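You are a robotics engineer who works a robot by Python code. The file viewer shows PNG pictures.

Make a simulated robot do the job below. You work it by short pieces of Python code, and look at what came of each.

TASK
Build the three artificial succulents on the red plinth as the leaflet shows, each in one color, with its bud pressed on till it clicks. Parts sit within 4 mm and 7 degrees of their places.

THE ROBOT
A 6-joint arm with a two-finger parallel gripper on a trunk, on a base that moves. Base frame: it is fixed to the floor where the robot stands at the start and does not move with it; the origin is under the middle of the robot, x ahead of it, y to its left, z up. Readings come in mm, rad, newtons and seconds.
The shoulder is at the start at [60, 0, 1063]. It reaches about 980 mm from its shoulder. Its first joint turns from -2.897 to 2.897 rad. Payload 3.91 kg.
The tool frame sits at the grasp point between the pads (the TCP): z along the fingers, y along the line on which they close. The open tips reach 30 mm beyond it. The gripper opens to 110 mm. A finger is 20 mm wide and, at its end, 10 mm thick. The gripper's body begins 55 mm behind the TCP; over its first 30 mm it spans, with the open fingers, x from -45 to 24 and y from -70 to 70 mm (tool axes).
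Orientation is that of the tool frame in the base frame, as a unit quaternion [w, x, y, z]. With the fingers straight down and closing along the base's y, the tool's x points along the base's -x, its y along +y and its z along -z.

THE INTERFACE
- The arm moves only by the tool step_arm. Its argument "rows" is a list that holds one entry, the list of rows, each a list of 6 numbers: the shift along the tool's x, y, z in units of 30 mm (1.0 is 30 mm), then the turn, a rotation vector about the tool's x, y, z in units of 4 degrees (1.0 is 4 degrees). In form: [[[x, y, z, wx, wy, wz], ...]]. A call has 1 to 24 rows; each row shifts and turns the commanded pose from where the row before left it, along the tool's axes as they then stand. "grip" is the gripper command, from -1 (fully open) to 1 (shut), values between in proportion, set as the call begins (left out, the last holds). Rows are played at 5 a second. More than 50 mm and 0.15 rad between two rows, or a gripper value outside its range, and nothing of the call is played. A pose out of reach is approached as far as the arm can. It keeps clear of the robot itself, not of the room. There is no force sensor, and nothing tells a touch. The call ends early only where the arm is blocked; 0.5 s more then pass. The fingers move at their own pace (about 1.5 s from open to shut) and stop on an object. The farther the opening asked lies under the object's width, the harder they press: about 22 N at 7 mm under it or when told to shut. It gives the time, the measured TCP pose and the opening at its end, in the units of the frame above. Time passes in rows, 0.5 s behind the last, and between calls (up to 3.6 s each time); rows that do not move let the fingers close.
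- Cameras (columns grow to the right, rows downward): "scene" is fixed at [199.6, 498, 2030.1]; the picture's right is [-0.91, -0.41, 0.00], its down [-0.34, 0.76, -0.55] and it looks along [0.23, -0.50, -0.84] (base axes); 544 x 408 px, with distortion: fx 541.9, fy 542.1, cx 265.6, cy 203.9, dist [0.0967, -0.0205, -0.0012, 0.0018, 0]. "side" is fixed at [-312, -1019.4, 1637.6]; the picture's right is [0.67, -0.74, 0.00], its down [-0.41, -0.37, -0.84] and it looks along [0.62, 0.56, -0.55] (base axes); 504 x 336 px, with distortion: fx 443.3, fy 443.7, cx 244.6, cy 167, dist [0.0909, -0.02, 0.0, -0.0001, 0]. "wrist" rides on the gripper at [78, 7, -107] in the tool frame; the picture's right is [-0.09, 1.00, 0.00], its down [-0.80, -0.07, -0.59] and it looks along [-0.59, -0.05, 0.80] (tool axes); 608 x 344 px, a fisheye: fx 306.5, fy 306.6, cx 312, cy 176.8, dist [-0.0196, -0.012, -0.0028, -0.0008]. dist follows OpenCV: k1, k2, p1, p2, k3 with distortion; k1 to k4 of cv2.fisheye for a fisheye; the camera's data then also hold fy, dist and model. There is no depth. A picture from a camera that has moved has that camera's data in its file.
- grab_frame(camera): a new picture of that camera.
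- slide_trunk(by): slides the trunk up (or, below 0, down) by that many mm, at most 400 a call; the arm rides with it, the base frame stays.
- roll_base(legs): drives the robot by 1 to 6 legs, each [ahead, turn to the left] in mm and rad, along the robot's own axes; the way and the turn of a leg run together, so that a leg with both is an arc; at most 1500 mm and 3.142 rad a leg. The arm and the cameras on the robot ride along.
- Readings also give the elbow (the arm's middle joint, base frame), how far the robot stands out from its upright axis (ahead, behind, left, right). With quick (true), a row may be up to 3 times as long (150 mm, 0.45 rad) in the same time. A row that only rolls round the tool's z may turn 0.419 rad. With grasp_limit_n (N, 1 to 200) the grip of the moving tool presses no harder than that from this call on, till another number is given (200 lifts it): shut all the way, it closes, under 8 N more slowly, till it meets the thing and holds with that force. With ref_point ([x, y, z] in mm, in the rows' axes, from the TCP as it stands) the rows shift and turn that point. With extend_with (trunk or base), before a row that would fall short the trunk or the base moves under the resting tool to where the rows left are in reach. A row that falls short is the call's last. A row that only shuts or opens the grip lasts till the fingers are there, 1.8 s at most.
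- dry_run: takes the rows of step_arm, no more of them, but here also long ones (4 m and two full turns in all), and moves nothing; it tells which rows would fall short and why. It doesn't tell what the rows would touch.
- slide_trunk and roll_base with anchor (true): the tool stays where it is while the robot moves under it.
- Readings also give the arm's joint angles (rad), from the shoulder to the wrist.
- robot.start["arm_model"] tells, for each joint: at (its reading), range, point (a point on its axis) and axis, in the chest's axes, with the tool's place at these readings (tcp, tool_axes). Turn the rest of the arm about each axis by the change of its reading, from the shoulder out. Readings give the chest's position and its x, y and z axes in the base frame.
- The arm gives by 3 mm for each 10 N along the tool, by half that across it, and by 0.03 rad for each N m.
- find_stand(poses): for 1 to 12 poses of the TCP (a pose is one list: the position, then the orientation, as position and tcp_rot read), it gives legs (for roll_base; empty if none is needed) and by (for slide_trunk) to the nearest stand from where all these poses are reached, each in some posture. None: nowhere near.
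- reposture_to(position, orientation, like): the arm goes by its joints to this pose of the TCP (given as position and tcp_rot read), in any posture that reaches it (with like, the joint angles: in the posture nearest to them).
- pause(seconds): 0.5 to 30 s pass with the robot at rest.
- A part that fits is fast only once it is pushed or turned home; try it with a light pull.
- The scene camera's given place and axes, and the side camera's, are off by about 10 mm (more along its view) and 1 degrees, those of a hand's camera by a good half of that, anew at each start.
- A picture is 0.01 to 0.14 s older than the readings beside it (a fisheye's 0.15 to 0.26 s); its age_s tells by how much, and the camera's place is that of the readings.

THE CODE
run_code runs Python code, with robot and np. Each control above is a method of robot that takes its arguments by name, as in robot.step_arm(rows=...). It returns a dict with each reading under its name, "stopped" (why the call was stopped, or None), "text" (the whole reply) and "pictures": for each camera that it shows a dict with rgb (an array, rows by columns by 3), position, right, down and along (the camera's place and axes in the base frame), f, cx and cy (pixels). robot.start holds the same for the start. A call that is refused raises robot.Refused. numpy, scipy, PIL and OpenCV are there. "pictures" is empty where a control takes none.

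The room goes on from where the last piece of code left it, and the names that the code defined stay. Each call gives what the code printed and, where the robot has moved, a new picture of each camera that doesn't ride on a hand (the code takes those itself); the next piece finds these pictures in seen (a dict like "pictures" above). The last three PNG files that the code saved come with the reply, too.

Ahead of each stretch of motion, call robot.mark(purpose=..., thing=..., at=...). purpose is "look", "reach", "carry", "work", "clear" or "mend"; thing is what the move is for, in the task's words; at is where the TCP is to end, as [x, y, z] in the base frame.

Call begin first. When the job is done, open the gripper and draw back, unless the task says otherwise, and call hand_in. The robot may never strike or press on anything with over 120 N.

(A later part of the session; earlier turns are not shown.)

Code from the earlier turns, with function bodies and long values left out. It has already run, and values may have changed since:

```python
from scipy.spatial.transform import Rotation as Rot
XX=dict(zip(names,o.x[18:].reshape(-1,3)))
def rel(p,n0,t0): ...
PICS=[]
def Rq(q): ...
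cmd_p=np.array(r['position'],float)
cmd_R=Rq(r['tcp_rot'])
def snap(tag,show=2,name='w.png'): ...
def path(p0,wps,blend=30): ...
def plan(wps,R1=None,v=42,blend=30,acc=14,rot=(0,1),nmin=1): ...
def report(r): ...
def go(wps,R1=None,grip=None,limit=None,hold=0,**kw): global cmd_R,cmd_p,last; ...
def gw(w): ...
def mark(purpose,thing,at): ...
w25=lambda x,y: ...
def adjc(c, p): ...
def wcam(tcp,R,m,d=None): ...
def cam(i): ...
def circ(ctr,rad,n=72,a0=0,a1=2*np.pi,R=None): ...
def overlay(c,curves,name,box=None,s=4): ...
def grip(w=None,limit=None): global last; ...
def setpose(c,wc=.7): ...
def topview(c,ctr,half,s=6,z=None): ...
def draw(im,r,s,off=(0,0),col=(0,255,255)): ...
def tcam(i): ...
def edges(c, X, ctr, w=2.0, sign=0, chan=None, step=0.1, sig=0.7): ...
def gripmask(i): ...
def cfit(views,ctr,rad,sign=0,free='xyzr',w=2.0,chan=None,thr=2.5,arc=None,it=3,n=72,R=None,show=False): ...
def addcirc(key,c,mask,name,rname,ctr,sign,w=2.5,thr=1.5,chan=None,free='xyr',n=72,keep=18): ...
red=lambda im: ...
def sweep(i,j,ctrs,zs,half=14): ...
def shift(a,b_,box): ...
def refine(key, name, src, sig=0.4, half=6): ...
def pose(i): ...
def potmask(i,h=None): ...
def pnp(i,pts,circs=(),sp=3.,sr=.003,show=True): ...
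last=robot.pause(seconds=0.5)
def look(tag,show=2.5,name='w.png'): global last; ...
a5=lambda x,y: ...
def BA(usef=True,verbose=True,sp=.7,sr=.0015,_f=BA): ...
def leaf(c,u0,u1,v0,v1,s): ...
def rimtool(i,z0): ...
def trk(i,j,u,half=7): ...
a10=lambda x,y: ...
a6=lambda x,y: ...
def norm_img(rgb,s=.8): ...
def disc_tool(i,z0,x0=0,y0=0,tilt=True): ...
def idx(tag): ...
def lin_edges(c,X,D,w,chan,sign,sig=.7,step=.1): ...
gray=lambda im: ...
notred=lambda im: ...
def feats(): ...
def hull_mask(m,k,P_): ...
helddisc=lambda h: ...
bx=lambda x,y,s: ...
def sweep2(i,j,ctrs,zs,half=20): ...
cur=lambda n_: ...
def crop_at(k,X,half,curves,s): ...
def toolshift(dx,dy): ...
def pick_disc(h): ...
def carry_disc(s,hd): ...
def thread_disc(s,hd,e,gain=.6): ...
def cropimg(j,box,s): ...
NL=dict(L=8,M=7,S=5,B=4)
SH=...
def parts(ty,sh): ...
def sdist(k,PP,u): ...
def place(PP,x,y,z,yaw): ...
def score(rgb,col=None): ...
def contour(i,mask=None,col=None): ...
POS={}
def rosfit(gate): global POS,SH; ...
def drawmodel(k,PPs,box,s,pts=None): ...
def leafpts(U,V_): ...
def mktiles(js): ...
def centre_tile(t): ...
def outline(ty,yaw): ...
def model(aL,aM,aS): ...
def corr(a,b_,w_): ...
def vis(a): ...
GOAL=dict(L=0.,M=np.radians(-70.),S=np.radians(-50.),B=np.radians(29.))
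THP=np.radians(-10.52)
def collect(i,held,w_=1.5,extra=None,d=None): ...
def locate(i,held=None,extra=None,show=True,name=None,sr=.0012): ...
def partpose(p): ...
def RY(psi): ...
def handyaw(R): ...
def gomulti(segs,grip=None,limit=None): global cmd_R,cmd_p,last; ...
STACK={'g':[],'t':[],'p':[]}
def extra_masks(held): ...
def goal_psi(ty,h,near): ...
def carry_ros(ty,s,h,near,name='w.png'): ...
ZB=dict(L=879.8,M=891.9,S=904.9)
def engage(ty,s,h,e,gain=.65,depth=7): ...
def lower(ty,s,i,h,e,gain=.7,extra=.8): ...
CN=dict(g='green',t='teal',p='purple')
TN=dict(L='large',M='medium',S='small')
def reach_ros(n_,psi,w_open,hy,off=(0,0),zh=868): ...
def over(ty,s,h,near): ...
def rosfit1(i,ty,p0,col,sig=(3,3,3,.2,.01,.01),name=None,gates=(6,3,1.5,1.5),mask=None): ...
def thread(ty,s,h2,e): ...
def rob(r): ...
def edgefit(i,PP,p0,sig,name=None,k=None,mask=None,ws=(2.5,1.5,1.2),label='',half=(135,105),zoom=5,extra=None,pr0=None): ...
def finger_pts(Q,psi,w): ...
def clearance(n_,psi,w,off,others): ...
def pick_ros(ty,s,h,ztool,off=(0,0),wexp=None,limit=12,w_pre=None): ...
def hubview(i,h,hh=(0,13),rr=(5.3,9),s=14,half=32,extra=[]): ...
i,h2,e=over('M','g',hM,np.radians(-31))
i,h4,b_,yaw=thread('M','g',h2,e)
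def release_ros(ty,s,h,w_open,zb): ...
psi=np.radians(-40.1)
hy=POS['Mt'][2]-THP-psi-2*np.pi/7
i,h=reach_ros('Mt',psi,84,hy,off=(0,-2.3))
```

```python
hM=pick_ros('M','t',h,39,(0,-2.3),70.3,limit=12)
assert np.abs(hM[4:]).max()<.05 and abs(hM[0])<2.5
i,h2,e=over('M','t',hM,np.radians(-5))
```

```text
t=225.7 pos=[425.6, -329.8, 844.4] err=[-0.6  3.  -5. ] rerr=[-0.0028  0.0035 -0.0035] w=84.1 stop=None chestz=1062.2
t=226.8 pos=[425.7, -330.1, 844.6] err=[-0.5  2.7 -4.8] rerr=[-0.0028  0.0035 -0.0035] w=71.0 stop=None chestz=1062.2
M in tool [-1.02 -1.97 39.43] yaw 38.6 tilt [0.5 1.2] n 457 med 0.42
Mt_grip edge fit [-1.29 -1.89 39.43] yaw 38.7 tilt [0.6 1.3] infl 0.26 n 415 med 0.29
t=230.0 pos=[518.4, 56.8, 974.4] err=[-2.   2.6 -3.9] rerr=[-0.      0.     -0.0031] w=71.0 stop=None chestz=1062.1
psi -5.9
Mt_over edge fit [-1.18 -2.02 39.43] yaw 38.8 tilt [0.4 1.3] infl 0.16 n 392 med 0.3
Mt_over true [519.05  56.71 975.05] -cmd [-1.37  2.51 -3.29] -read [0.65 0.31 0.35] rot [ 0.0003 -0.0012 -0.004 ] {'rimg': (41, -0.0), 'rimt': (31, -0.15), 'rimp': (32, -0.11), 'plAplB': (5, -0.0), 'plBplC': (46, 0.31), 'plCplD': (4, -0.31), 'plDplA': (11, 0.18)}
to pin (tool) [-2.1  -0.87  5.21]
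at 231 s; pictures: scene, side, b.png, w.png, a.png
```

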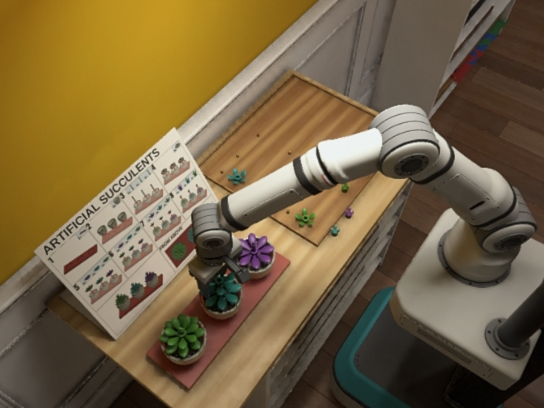

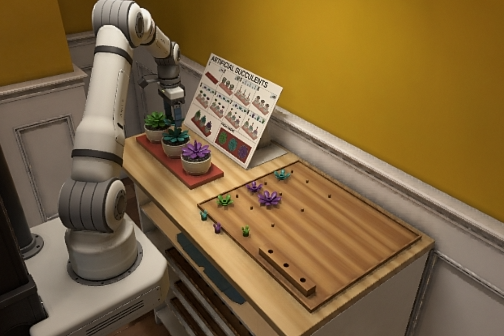

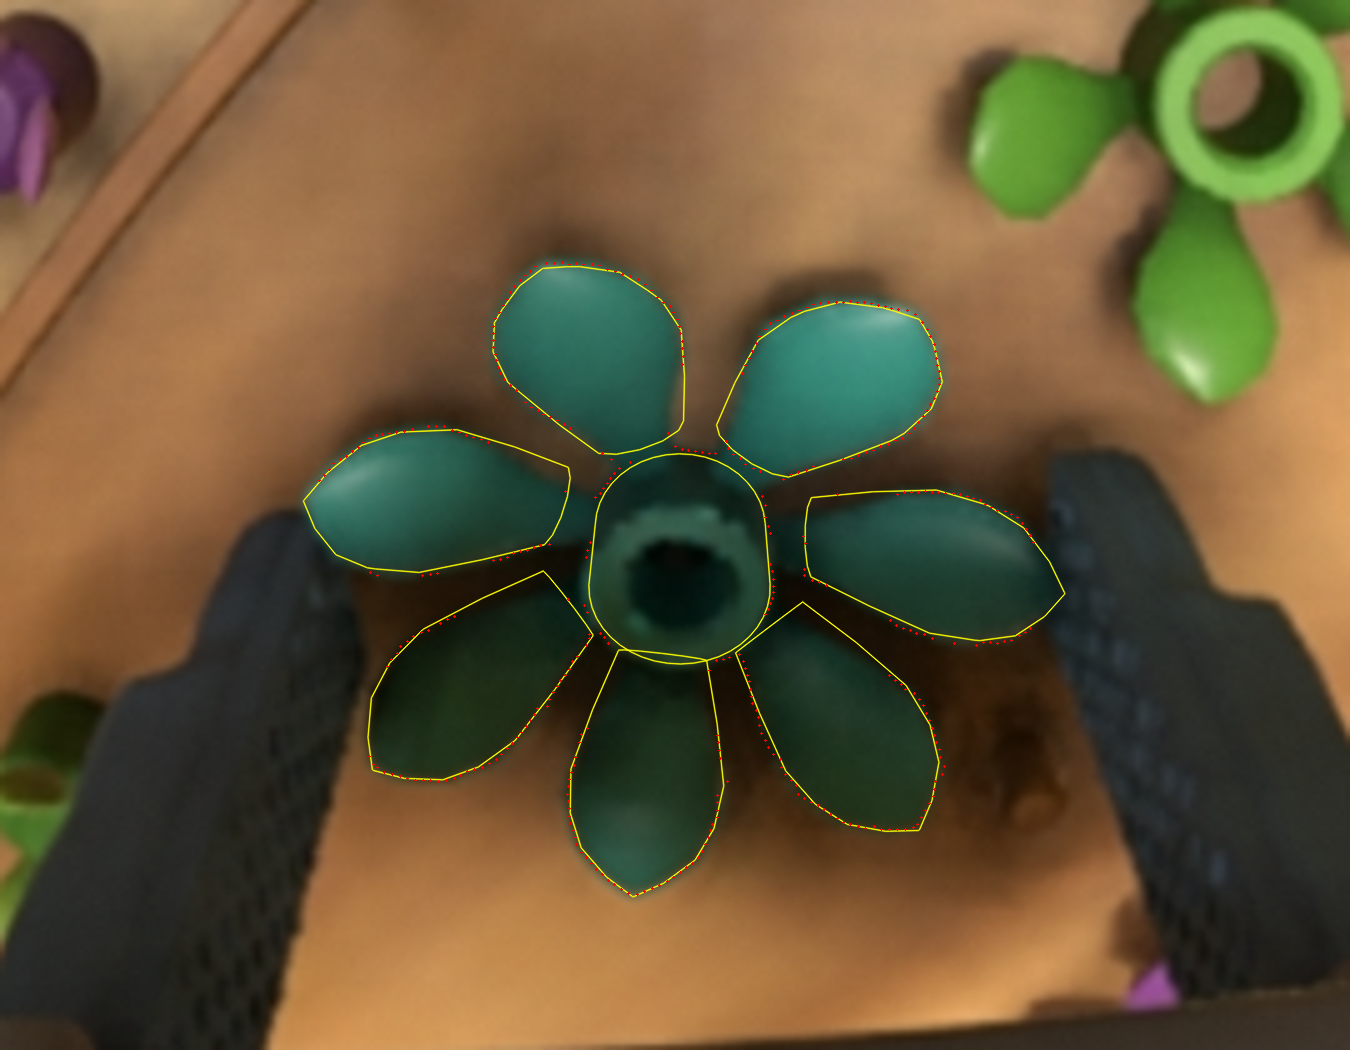

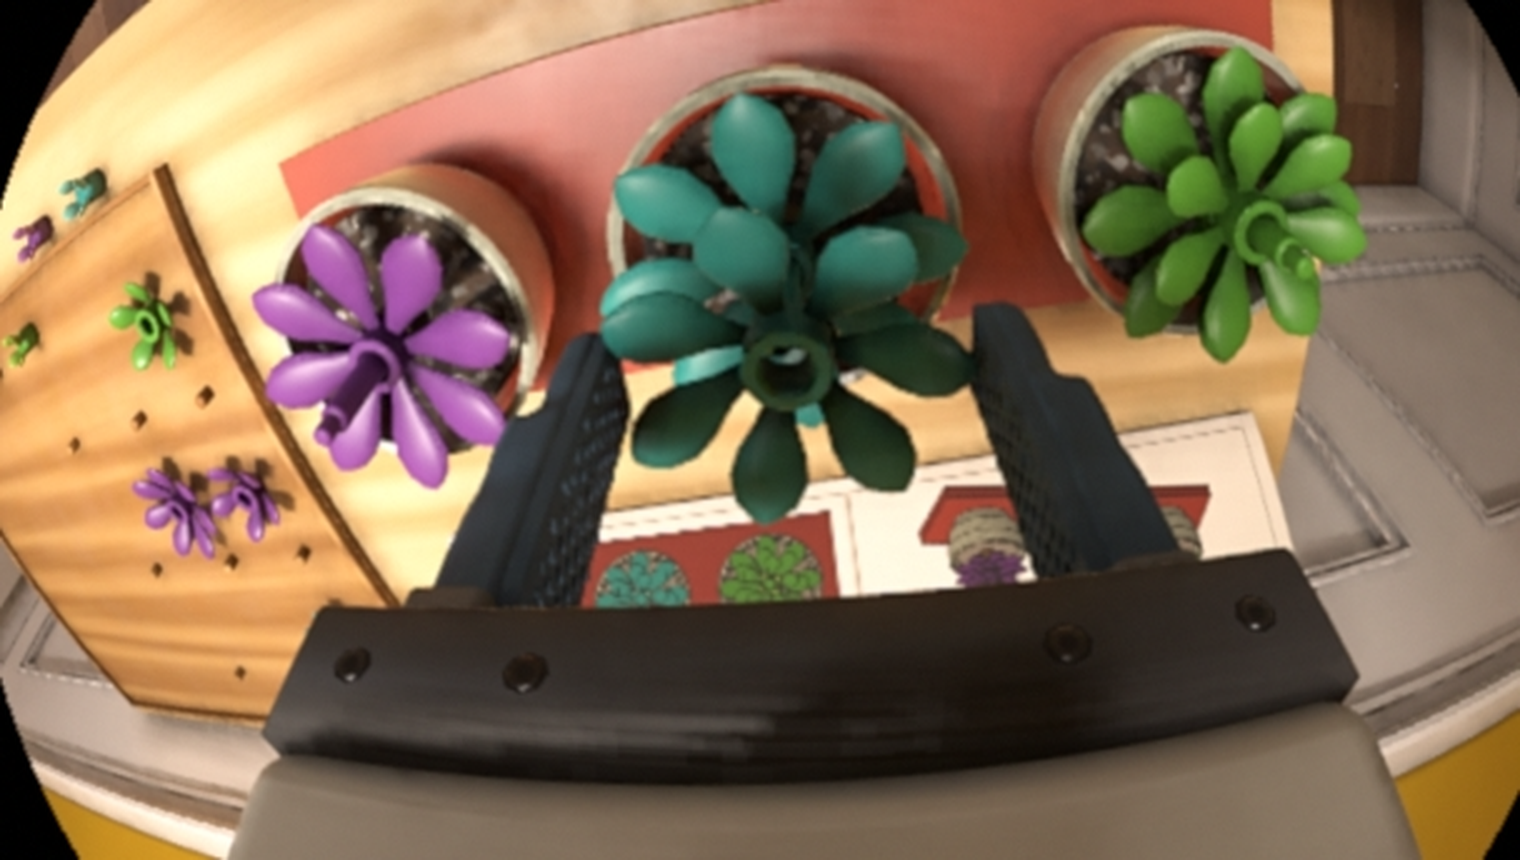

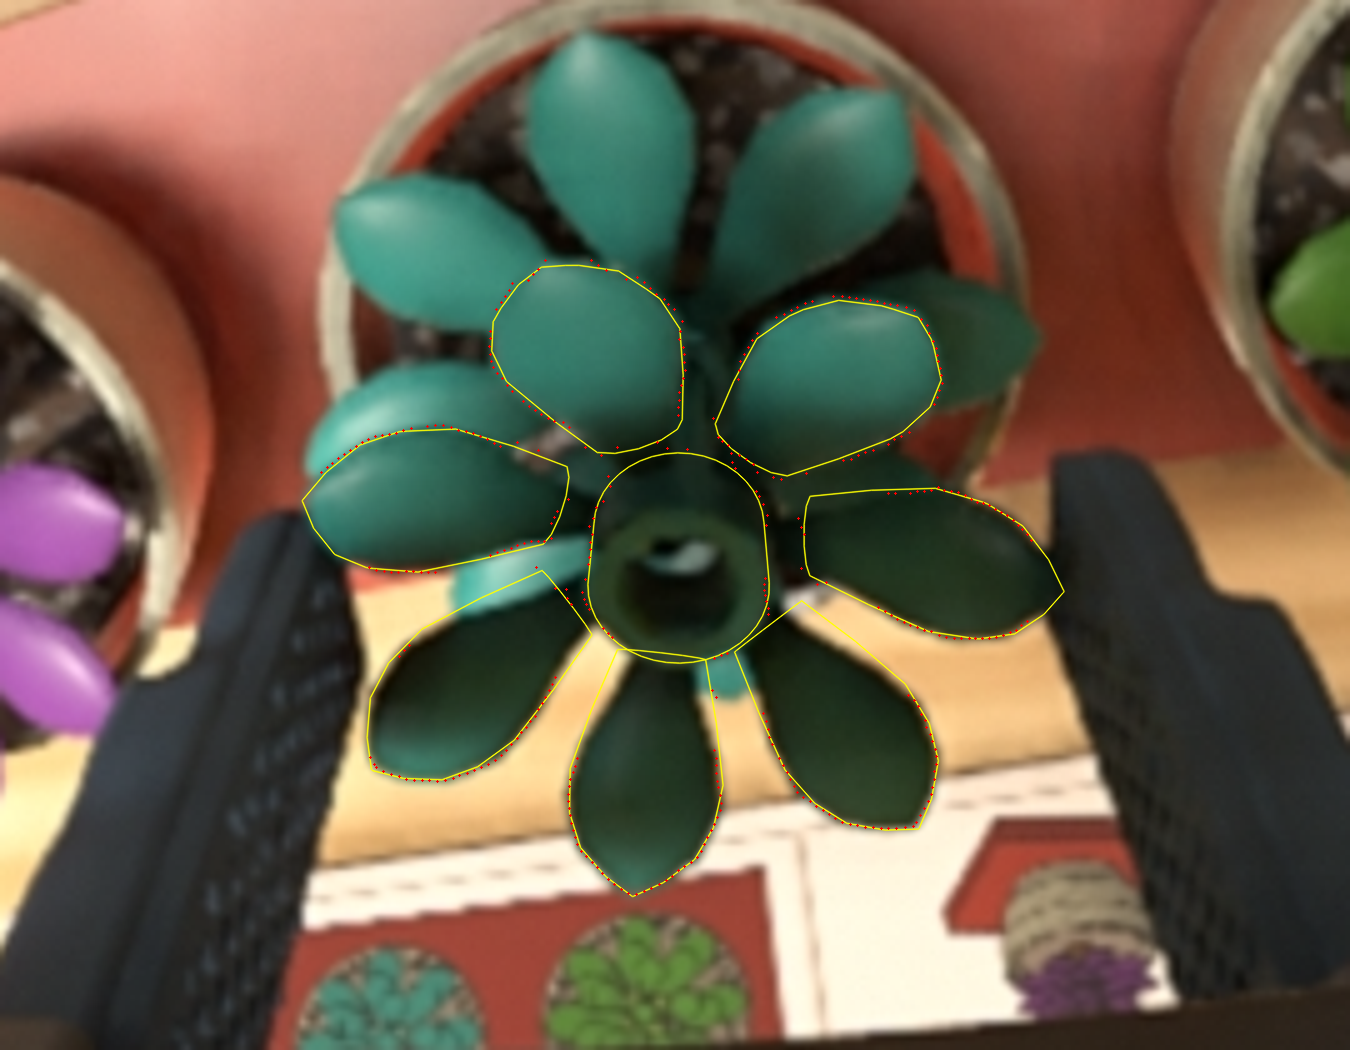

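```python
i,h4,b_,yaw=thread('M','t',h2,e)
```

```text
t=231.6 pos=[521.1, 57.2, 962.8] err=[-0.5  3.9 -3.3] rerr=[-0.0003 -0.002  -0.0054] w=71.0 stop=None chestz=1062.1
Mt_on edge fit [-1.22 -2.04 39.43] yaw 38.8 tilt [0.3 1.1] infl 0.15 n 379 med 0.3
Mt_on true [520.71  55.97 962.9 ] -cmd [-0.86  2.71 -3.22] -read [-0.39 -1.33 -0.1 ] rot [ 0.     -0.0011 -0.0044] {'rimg': (41, -0.01), 'rimt': (31, -0.16), 'rimp': (33, -0.1), 'plAplB': (5, -0.0), 'plBplC': (45, 0.22), 'plCplD': (4, -0.32), 'plDplA': (9, 0.17)}
to pin (tool) [-0.27 -0.6  -6.93]
t=233.7 pos=[522.0, 53.9, 936.2] err=[ 0.4  1.1 -2.3] rerr=[-0.0003 -0.002  -0.0054] w=71.0 stop=None chestz=1062.2
Mt_down edge fit [-1.23 -1.94 39.43] yaw 38.5 tilt [0.4 1.7] infl 0.46 n 399 med 0.33
Mt_down true [521.28  54.77 936.94] -cmd [-0.36  1.96 -1.51] -read [-0.72  0.87  0.74] rot [ 0.     -0.001  -0.0042] {'rimg': (39, -0.0), 'rimt': (30, -0.17), 'rimp': (30, 0.0), 'plAplB': (5, 0.08), 'plBplC': (46, 0.19), 'plCplD': (5, -0.23), 'plDplA': (4, 0.23)}
base [521.95  52.55 897.51] off [ 0.52 -0.86] yaw err -0.4
at 234 s; pictures: scene, side, w.png, a.png
```

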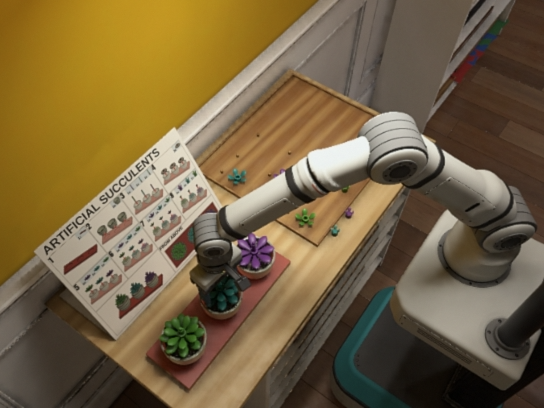

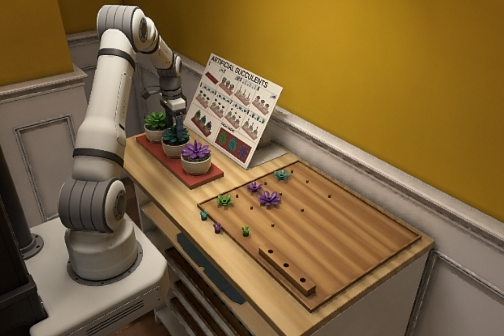

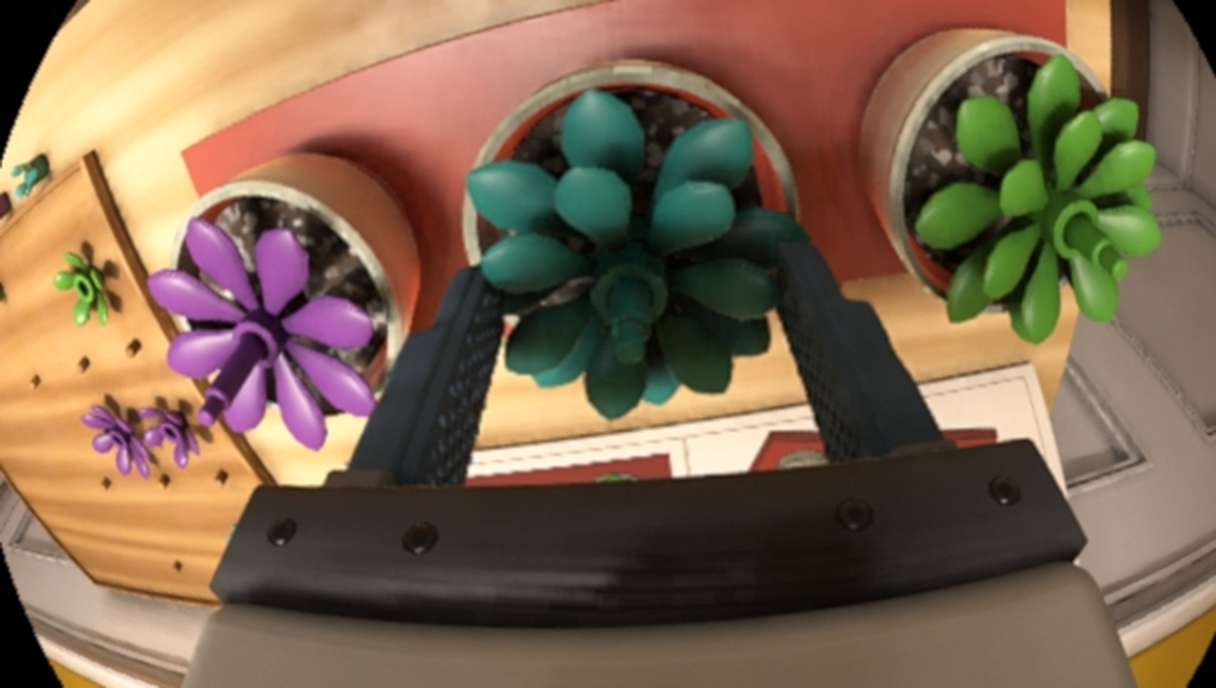

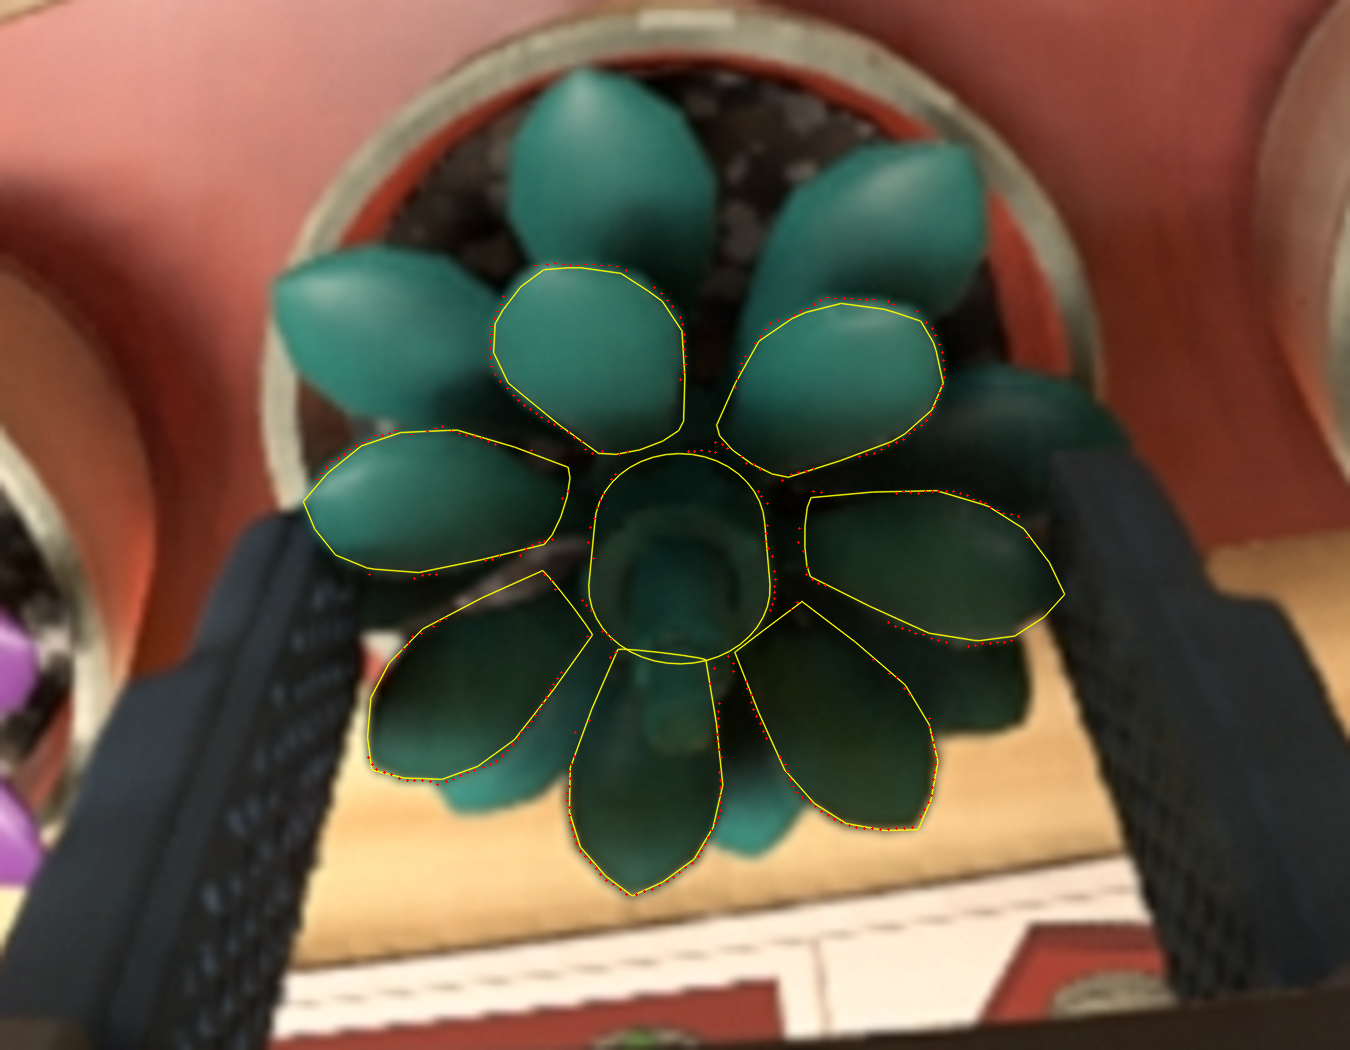

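```python
b_=release_ros('M','t',h4,84,897.2)
assert np.abs(b_-XX['rimt'])[:2].max()<2
psi=np.radians(54.1); hy=POS['Mp'][2]-THP-psi+2*np.pi/7
print(np.degrees(hy), np.round(last['joint angles'],2), [j['range'] for j in robot.start['arm_model']['joints']] if 'joints' in robot.start['arm_model'] else robot.start['arm_model'])
Q=np.r_[POS['Mp'][:2],842]; rv=Rot.from_matrix(cmd_R.T@RY(psi)).as_rotvec()
print(robot.dry_run(rows=[[[0,0,-2,0,0,0],[*map(float,cmd_R.T@(Q-cmd_p-[0,0,60])/30),*map(float,np.degrees(rv)/4)]]])['text'])
```

```text
t=234.8 pos=[520.6, 55.6, 933.9] err=[-1.   2.8 -4.6] rerr=[-0.0023 -0.0017 -0.0054] w=84.7 stop=None chestz=1062.0
Mt_rel true [521.3   54.81 934.98] -cmd [-0.33  2.   -3.47] -read [ 0.7  -0.79  1.08] rot [-0.0013 -0.001  -0.0043] {'rimg': (39, 0.0), 'rimt': (29, -0.18), 'rimp': (30, -0.01), 'plAplB': (5, 0.01), 'plBplC': (46, 0.18), 'plCplD': (4, -0.18), 'plDplA': (4, 0.24)}
Mt_rel edge fit [-1.41 -2.05 37.84] yaw 38.5 tilt [-0.3  1.8] infl 0.51 n 419 med 0.35
released: base [522.11  52.41 897.13] off [ 0.69 -1.01] yaw err -0.5
12.836374611005295 [-0.78  0.71  0.    1.53  0.    0.9   0.89] {'at': [1.32226, 0.17471, 0.0, 1.96315, 0.0, 1.00374, -1.32209], 'range': [[-2.86234, 2.86234], [-1.46608, 2.05949], [0.0, 0.0], [0.03491, 2.56563], [-2.86234, 2.86234], [-2.00713, 2.00713], [-3.00197, 3.00197]], 'point': [[60.0, 0.0, -159.8], [60.0, 0.0, 0.2], [65.1, -20.2, 118.3], [86.3, -103.4, 387.5], [115.8, -219.9, 355.8], [168.1, -425.6, 220.7], [168.1, -425.6, 150.7]], 'axis': [[0.0, 0.0, -1.0], [0.9693, 0.246, 0.0], [0.0, 0.0, 0.0], [0.9693, 0.246, 0.0], [0.2075, -0.8176, -0.5371], [0.9693, 0.2461, -0.0001], [0.0, -0.0001, -1.0]], 'slides': [False, False, False, False, False, False, False], 'tcp': [168.0, -425.6, 15.7], 'tool_axes': [[-1.0, 0.0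, 0.0], [0.0, 1.0, -0.0001], [0.0, -0.0001, -1.0]]}
every row is in reach
at 235 s; pictures: scene, side, b.png
```

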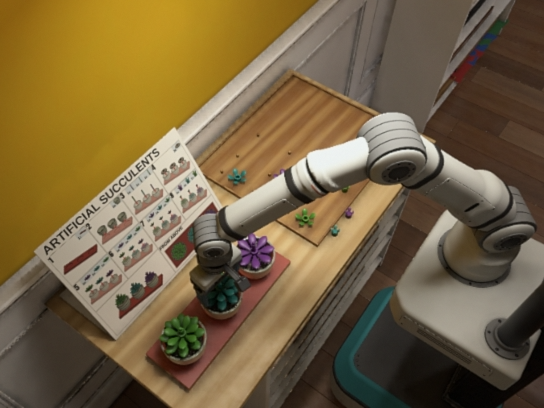

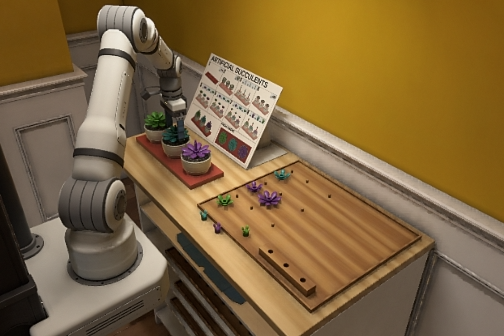

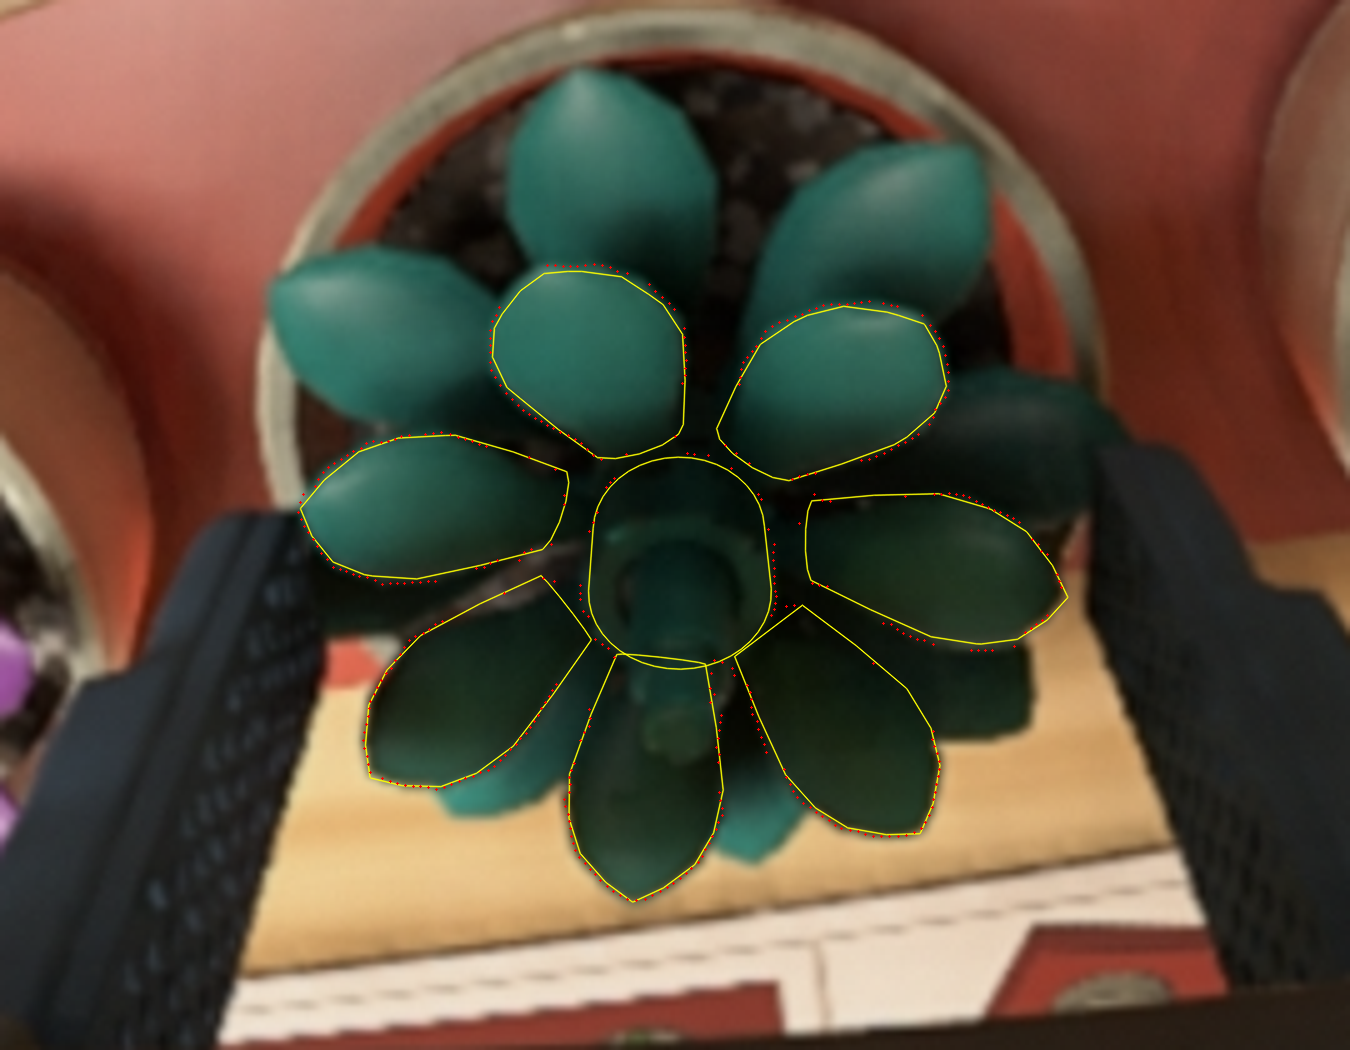

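```python
i,h=reach_ros('Mp',psi,84,hy,off=(0,2.3))
```

```text
t=238.0 pos=[539.7, -353.7, 862.1] err=[-0.8  2.  -5.9] rerr=[-0.0007  0.0019 -0.0044] w=84.7 stop=None chestz=1062.1
M in tool [ 1.04  1.93 59.02] yaw 13.0 tilt [ 0.2 -0. ] n 505 med 0.41
Mp_hover edge fit [ 1.    1.72 59.02] yaw 13.0 tilt [-0.3  0.1] infl 0.5 n 409 med 0.25
at 239 s; pictures: scene, side, w.png, a.png
```

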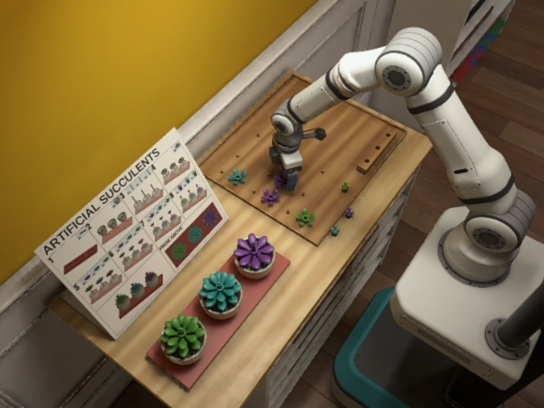

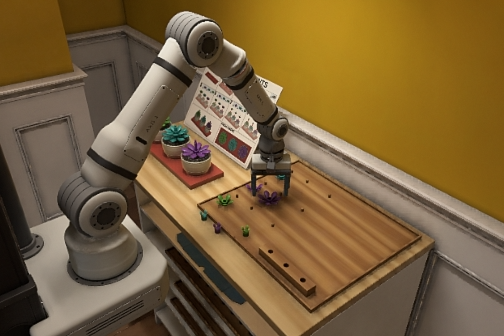

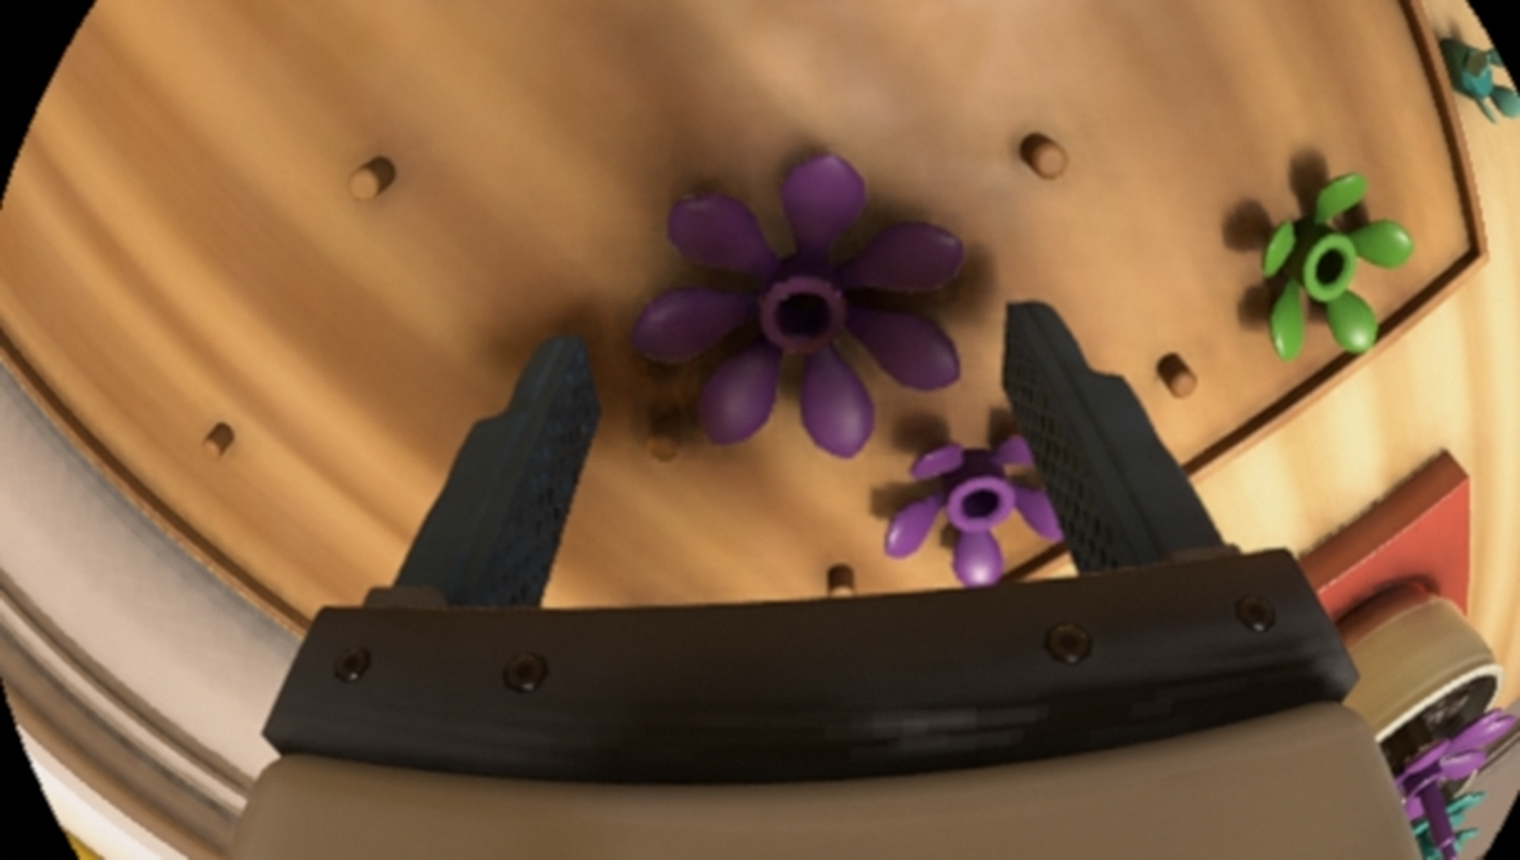

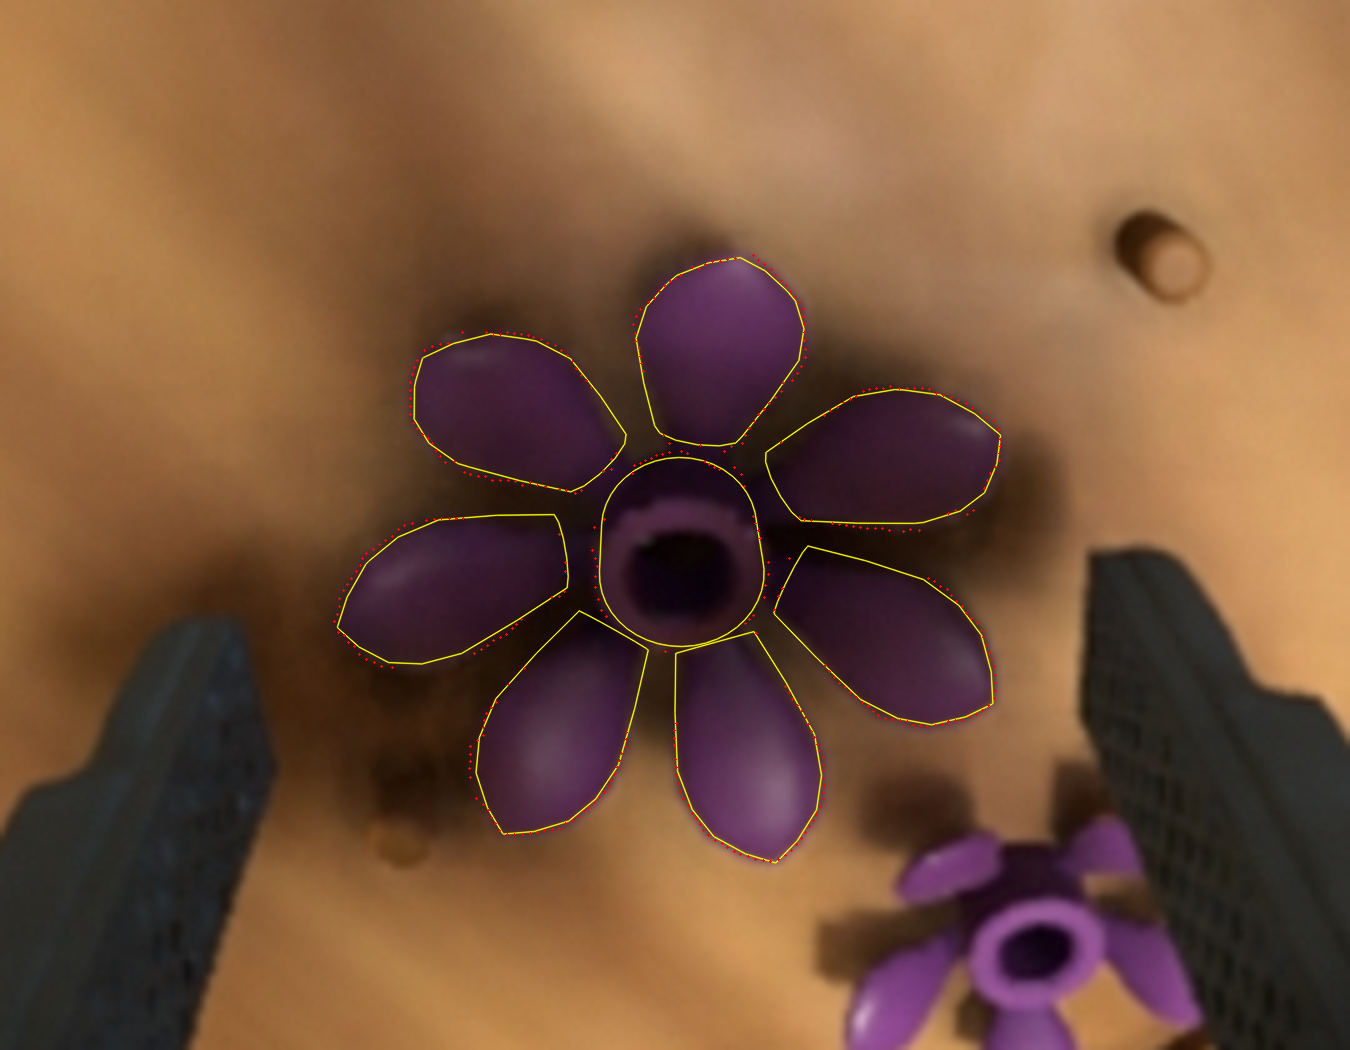

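```python
hM=pick_ros('M','p',h,38.7,(0,2.3),70.3,limit=12)
assert np.abs(hM[4:]).max()<.05 and abs(hM[0])<2.5
i,h2,e=over('M','p',hM,np.radians(20))
```

```text
t=239.8 pos=[540.3, -354.5, 843.9] err=[ 0.1  2.1 -3.8] rerr=[-0.0007  0.0019 -0.0044] w=84.7 stop=None chestz=1062.1
t=241.2 pos=[540.6, -354.9, 844.1] err=[ 0.4  1.7 -3.6] rerr=[-0.0007  0.0019  0.0019] w=70.6 stop=None chestz=1062.1
M in tool [-0.14  2.56 40.11] yaw 12.8 tilt [0.8 0.3] n 457 med 0.42
Mp_grip edge fit [-0.26  2.02 40.11] yaw 12.3 tilt [-0.7  1. ] infl 0.63 n 359 med 0.29
t=244.0 pos=[496.5, -75.6, 976.2] err=[-0.7  2.  -2.8] rerr=[ 0.     -0.     -0.0022] w=70.6 stop=None chestz=1062.1
psi 20.5
Mp_over edge fit [-0.57  1.92 40.1 ] yaw 13.2 tilt [0.4 0.4] infl -0.02 n 375 med 0.26
Mp_over true [496.15 -77.4  976.82] -cmd [-1.06  0.22 -2.19] -read [-0.35 -1.6   0.32] rot [ 0.0014  0.0011 -0.0027] {'rimg': (37, 0.18), 'rimt': (32, 0.12), 'rimp': (35, 0.0), 'plAplB': (26, 0.11), 'plBplC': (79, -0.08), 'plCplD': (4, 0.05), 'plDplA': (7, 0.09)}
to pin (tool) [-1.2   0.57  6.32]
at 245 s; pictures: scene, side, b.png, w.png, a.png
```

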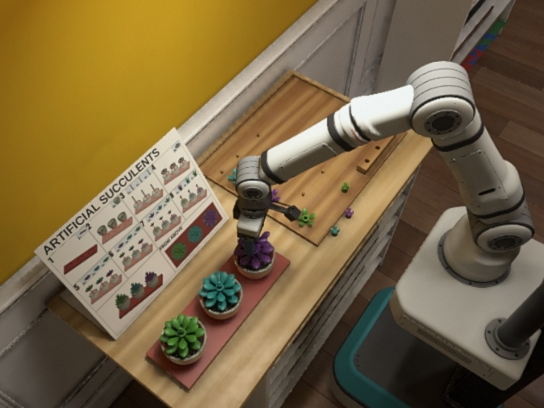

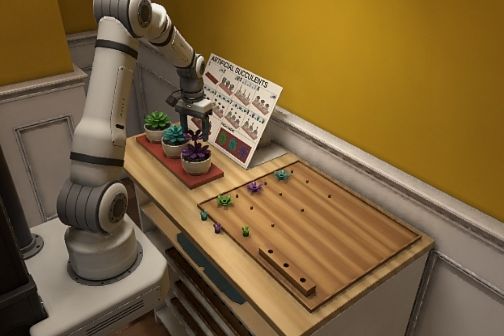

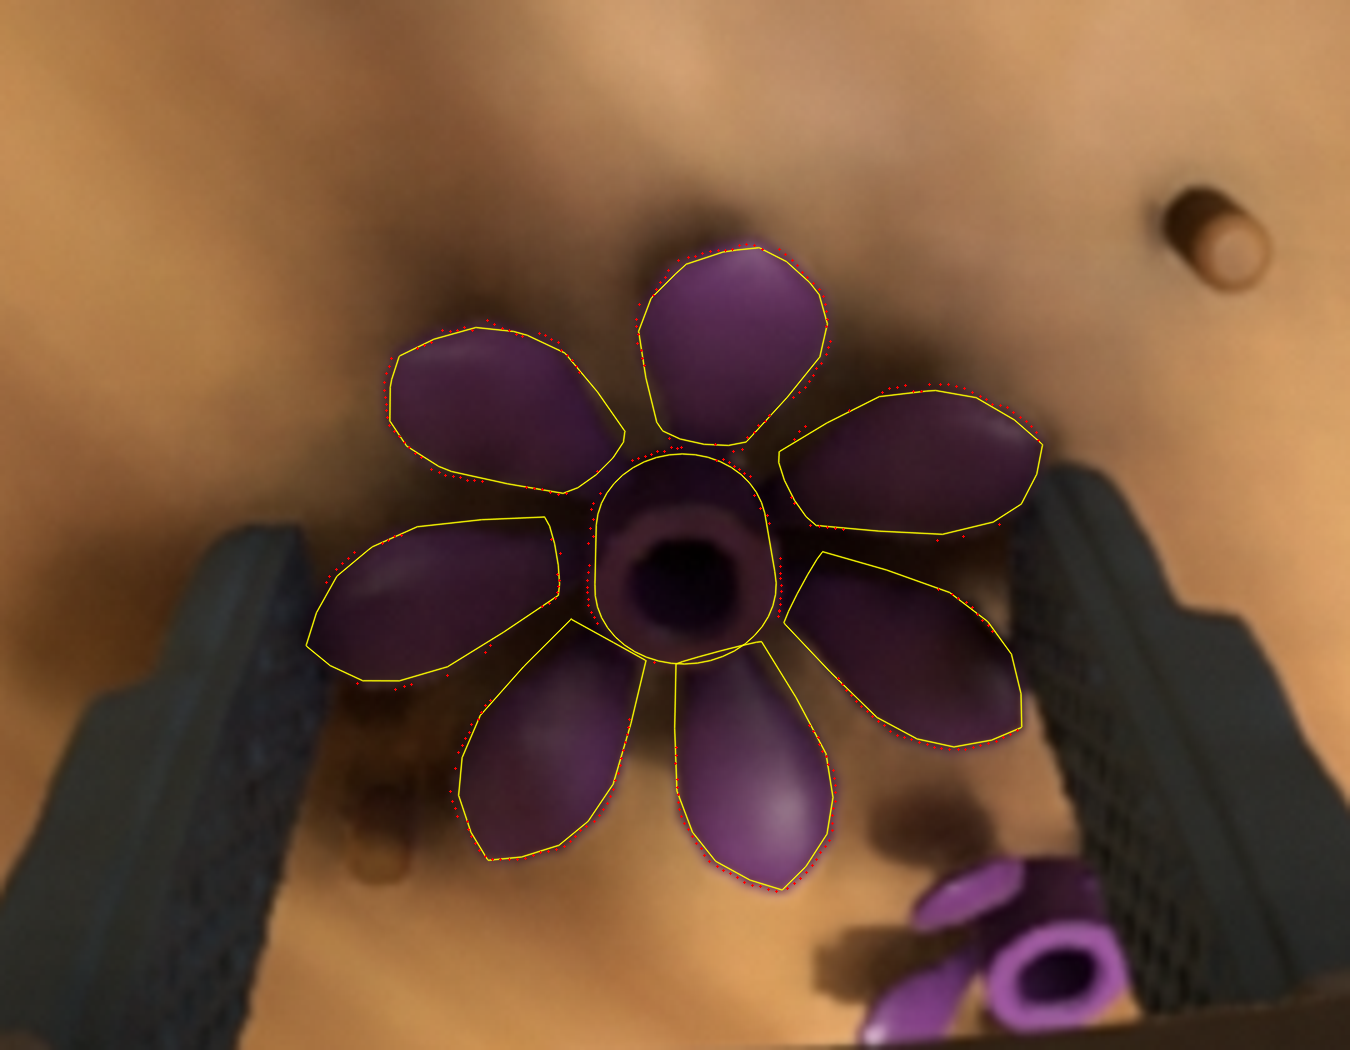

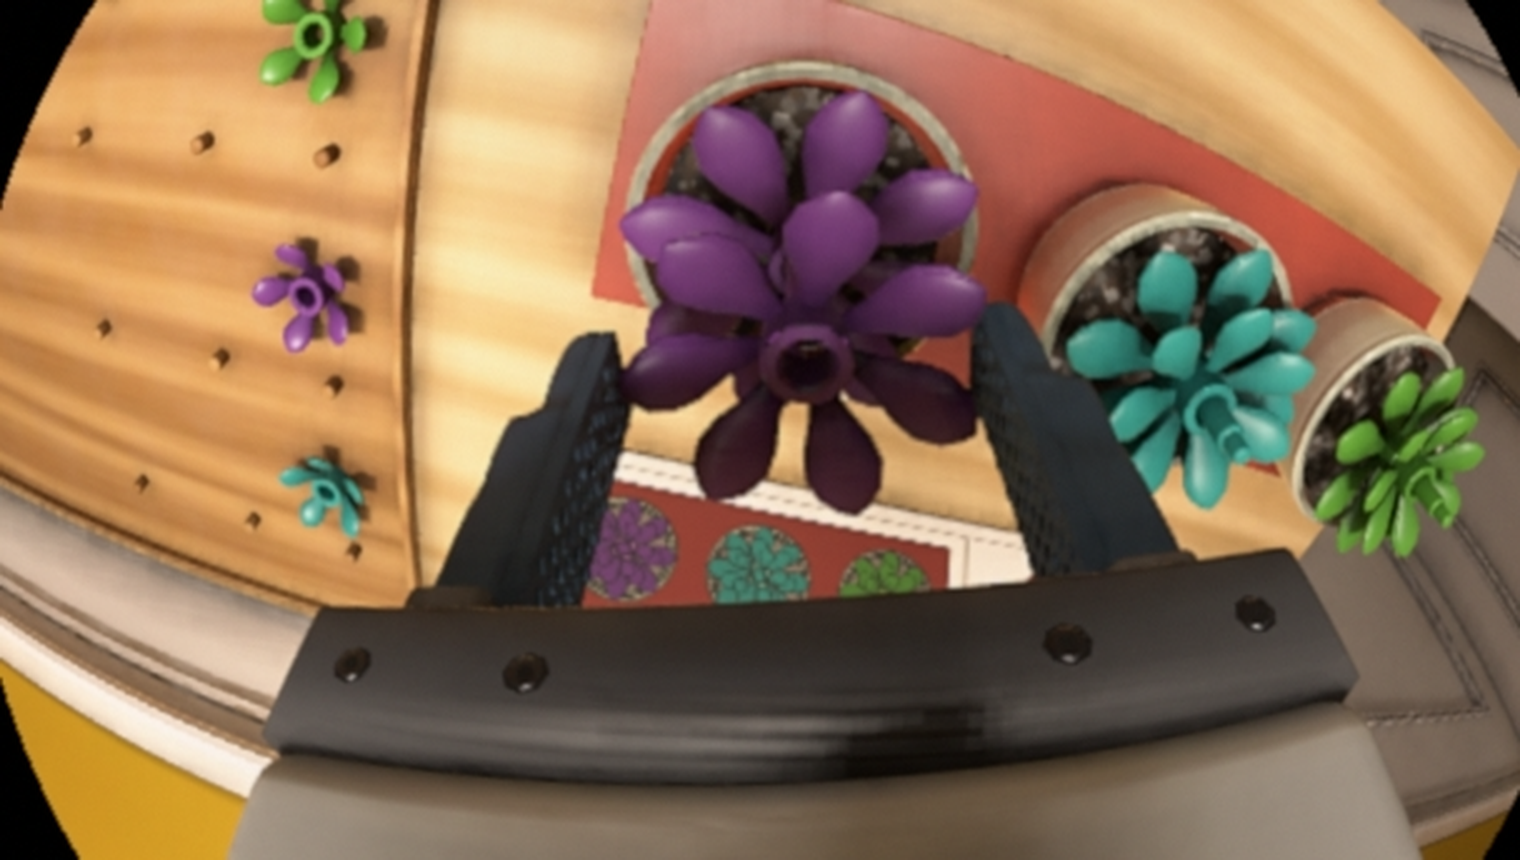

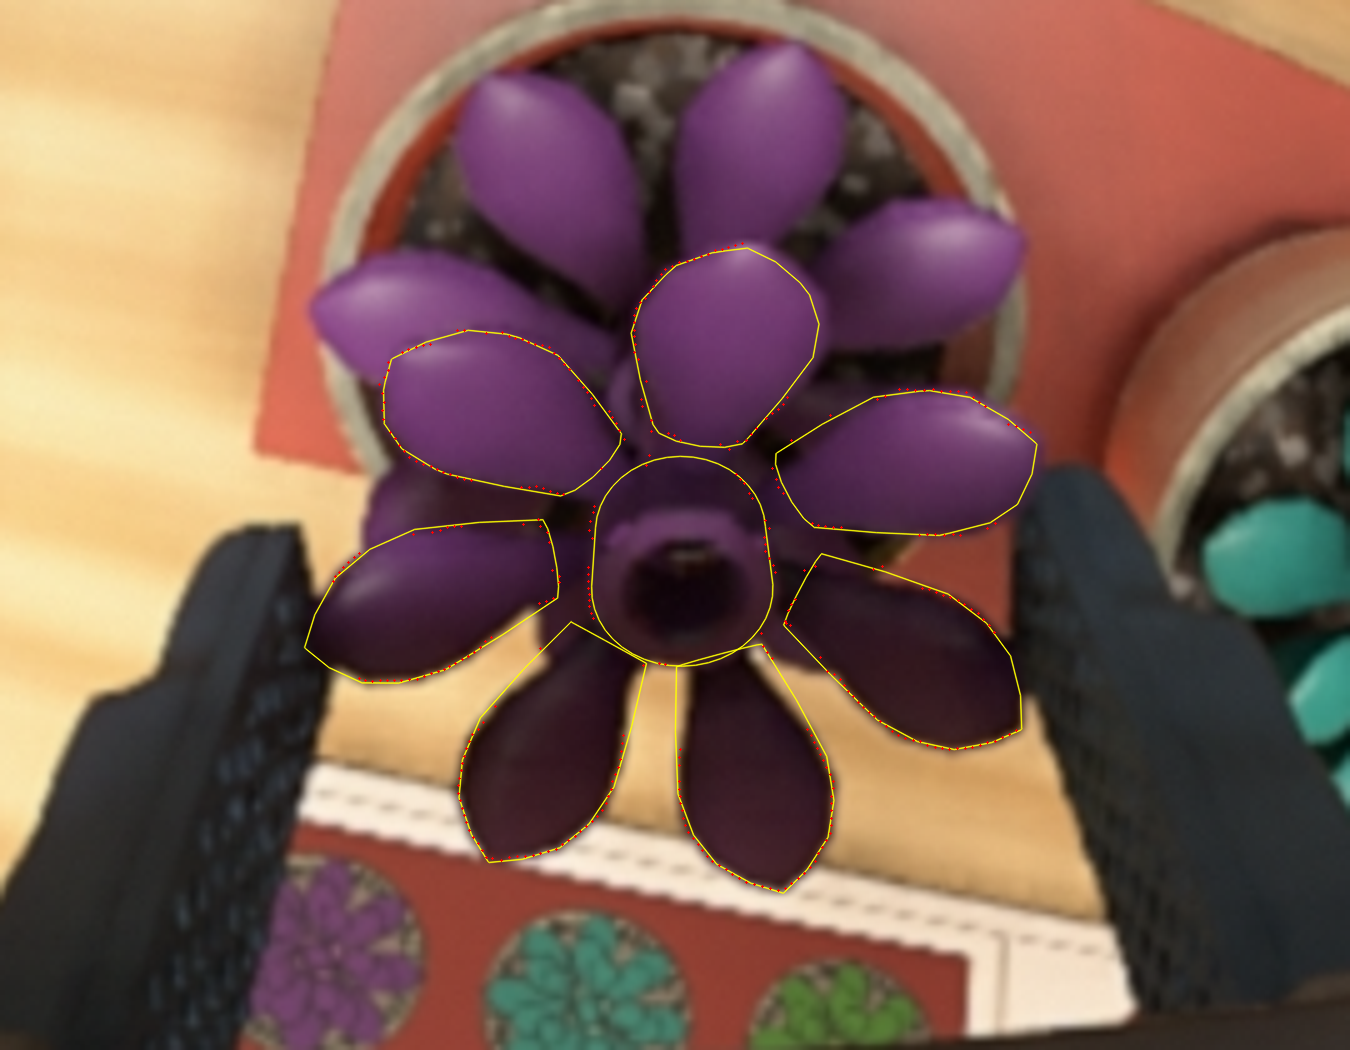

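```python
ZB['M']=896.9
i,h4,b_,yaw=thread('M','p',h2,e)
```

```text
t=245.6 pos=[497.8, -75.3, 960.9] err=[-0.1  1.8 -4.8] rerr=[ 0.     -0.     -0.0022] w=70.6 stop=None chestz=1062.1
Mp_on edge fit [-0.73  1.93 40.1 ] yaw 13.1 tilt [ 0.1 -0.4] infl -0.16 n 349 med 0.31
Mp_on true [497.44 -75.97 963.54] -cmd [-0.48  1.15 -2.15] -read [-0.36 -0.57  2.44] rot [ 0.0014  0.0007 -0.0025] {'rimg': (40, 0.18), 'rimt': (29, 0.01), 'rimp': (32, 0.0), 'plAplB': (26, 0.11), 'plBplC': (78, -0.0), 'plCplD': (4, 0.1)}
to pin (tool) [ 0.5  -0.61 -6.96]
t=247.7 pos=[497.3, -78.0, 935.2] err=[-0.3 -0.4 -3.1] rerr=[ 0.0002 -0.002  -0.0002] w=70.6 stop=None chestz=1062.2
Mp_down edge fit [-0.54  2.03 40.09] yaw 12.8 tilt [-0.8  0.4] infl 0.51 n 369 med 0.33
Mp_down true [496.96 -77.39 936.49] -cmd [-0.68  0.21 -1.86] -read [-0.34  0.71  1.29] rot [ 0.0025  0.0001 -0.0025] {'rimg': (36, 0.2), 'rimt': (25, 0.15), 'rimp': (29, 0.03), 'plAplB': (25, 0.1), 'plBplC': (80, -0.08), 'plCplD': (4, 0.08)}
base [497.14 -75.2  896.4 ] off [-0.28 -0.61] yaw err 0.3
at 248 s; pictures: scene, side, w.png, a.png
```

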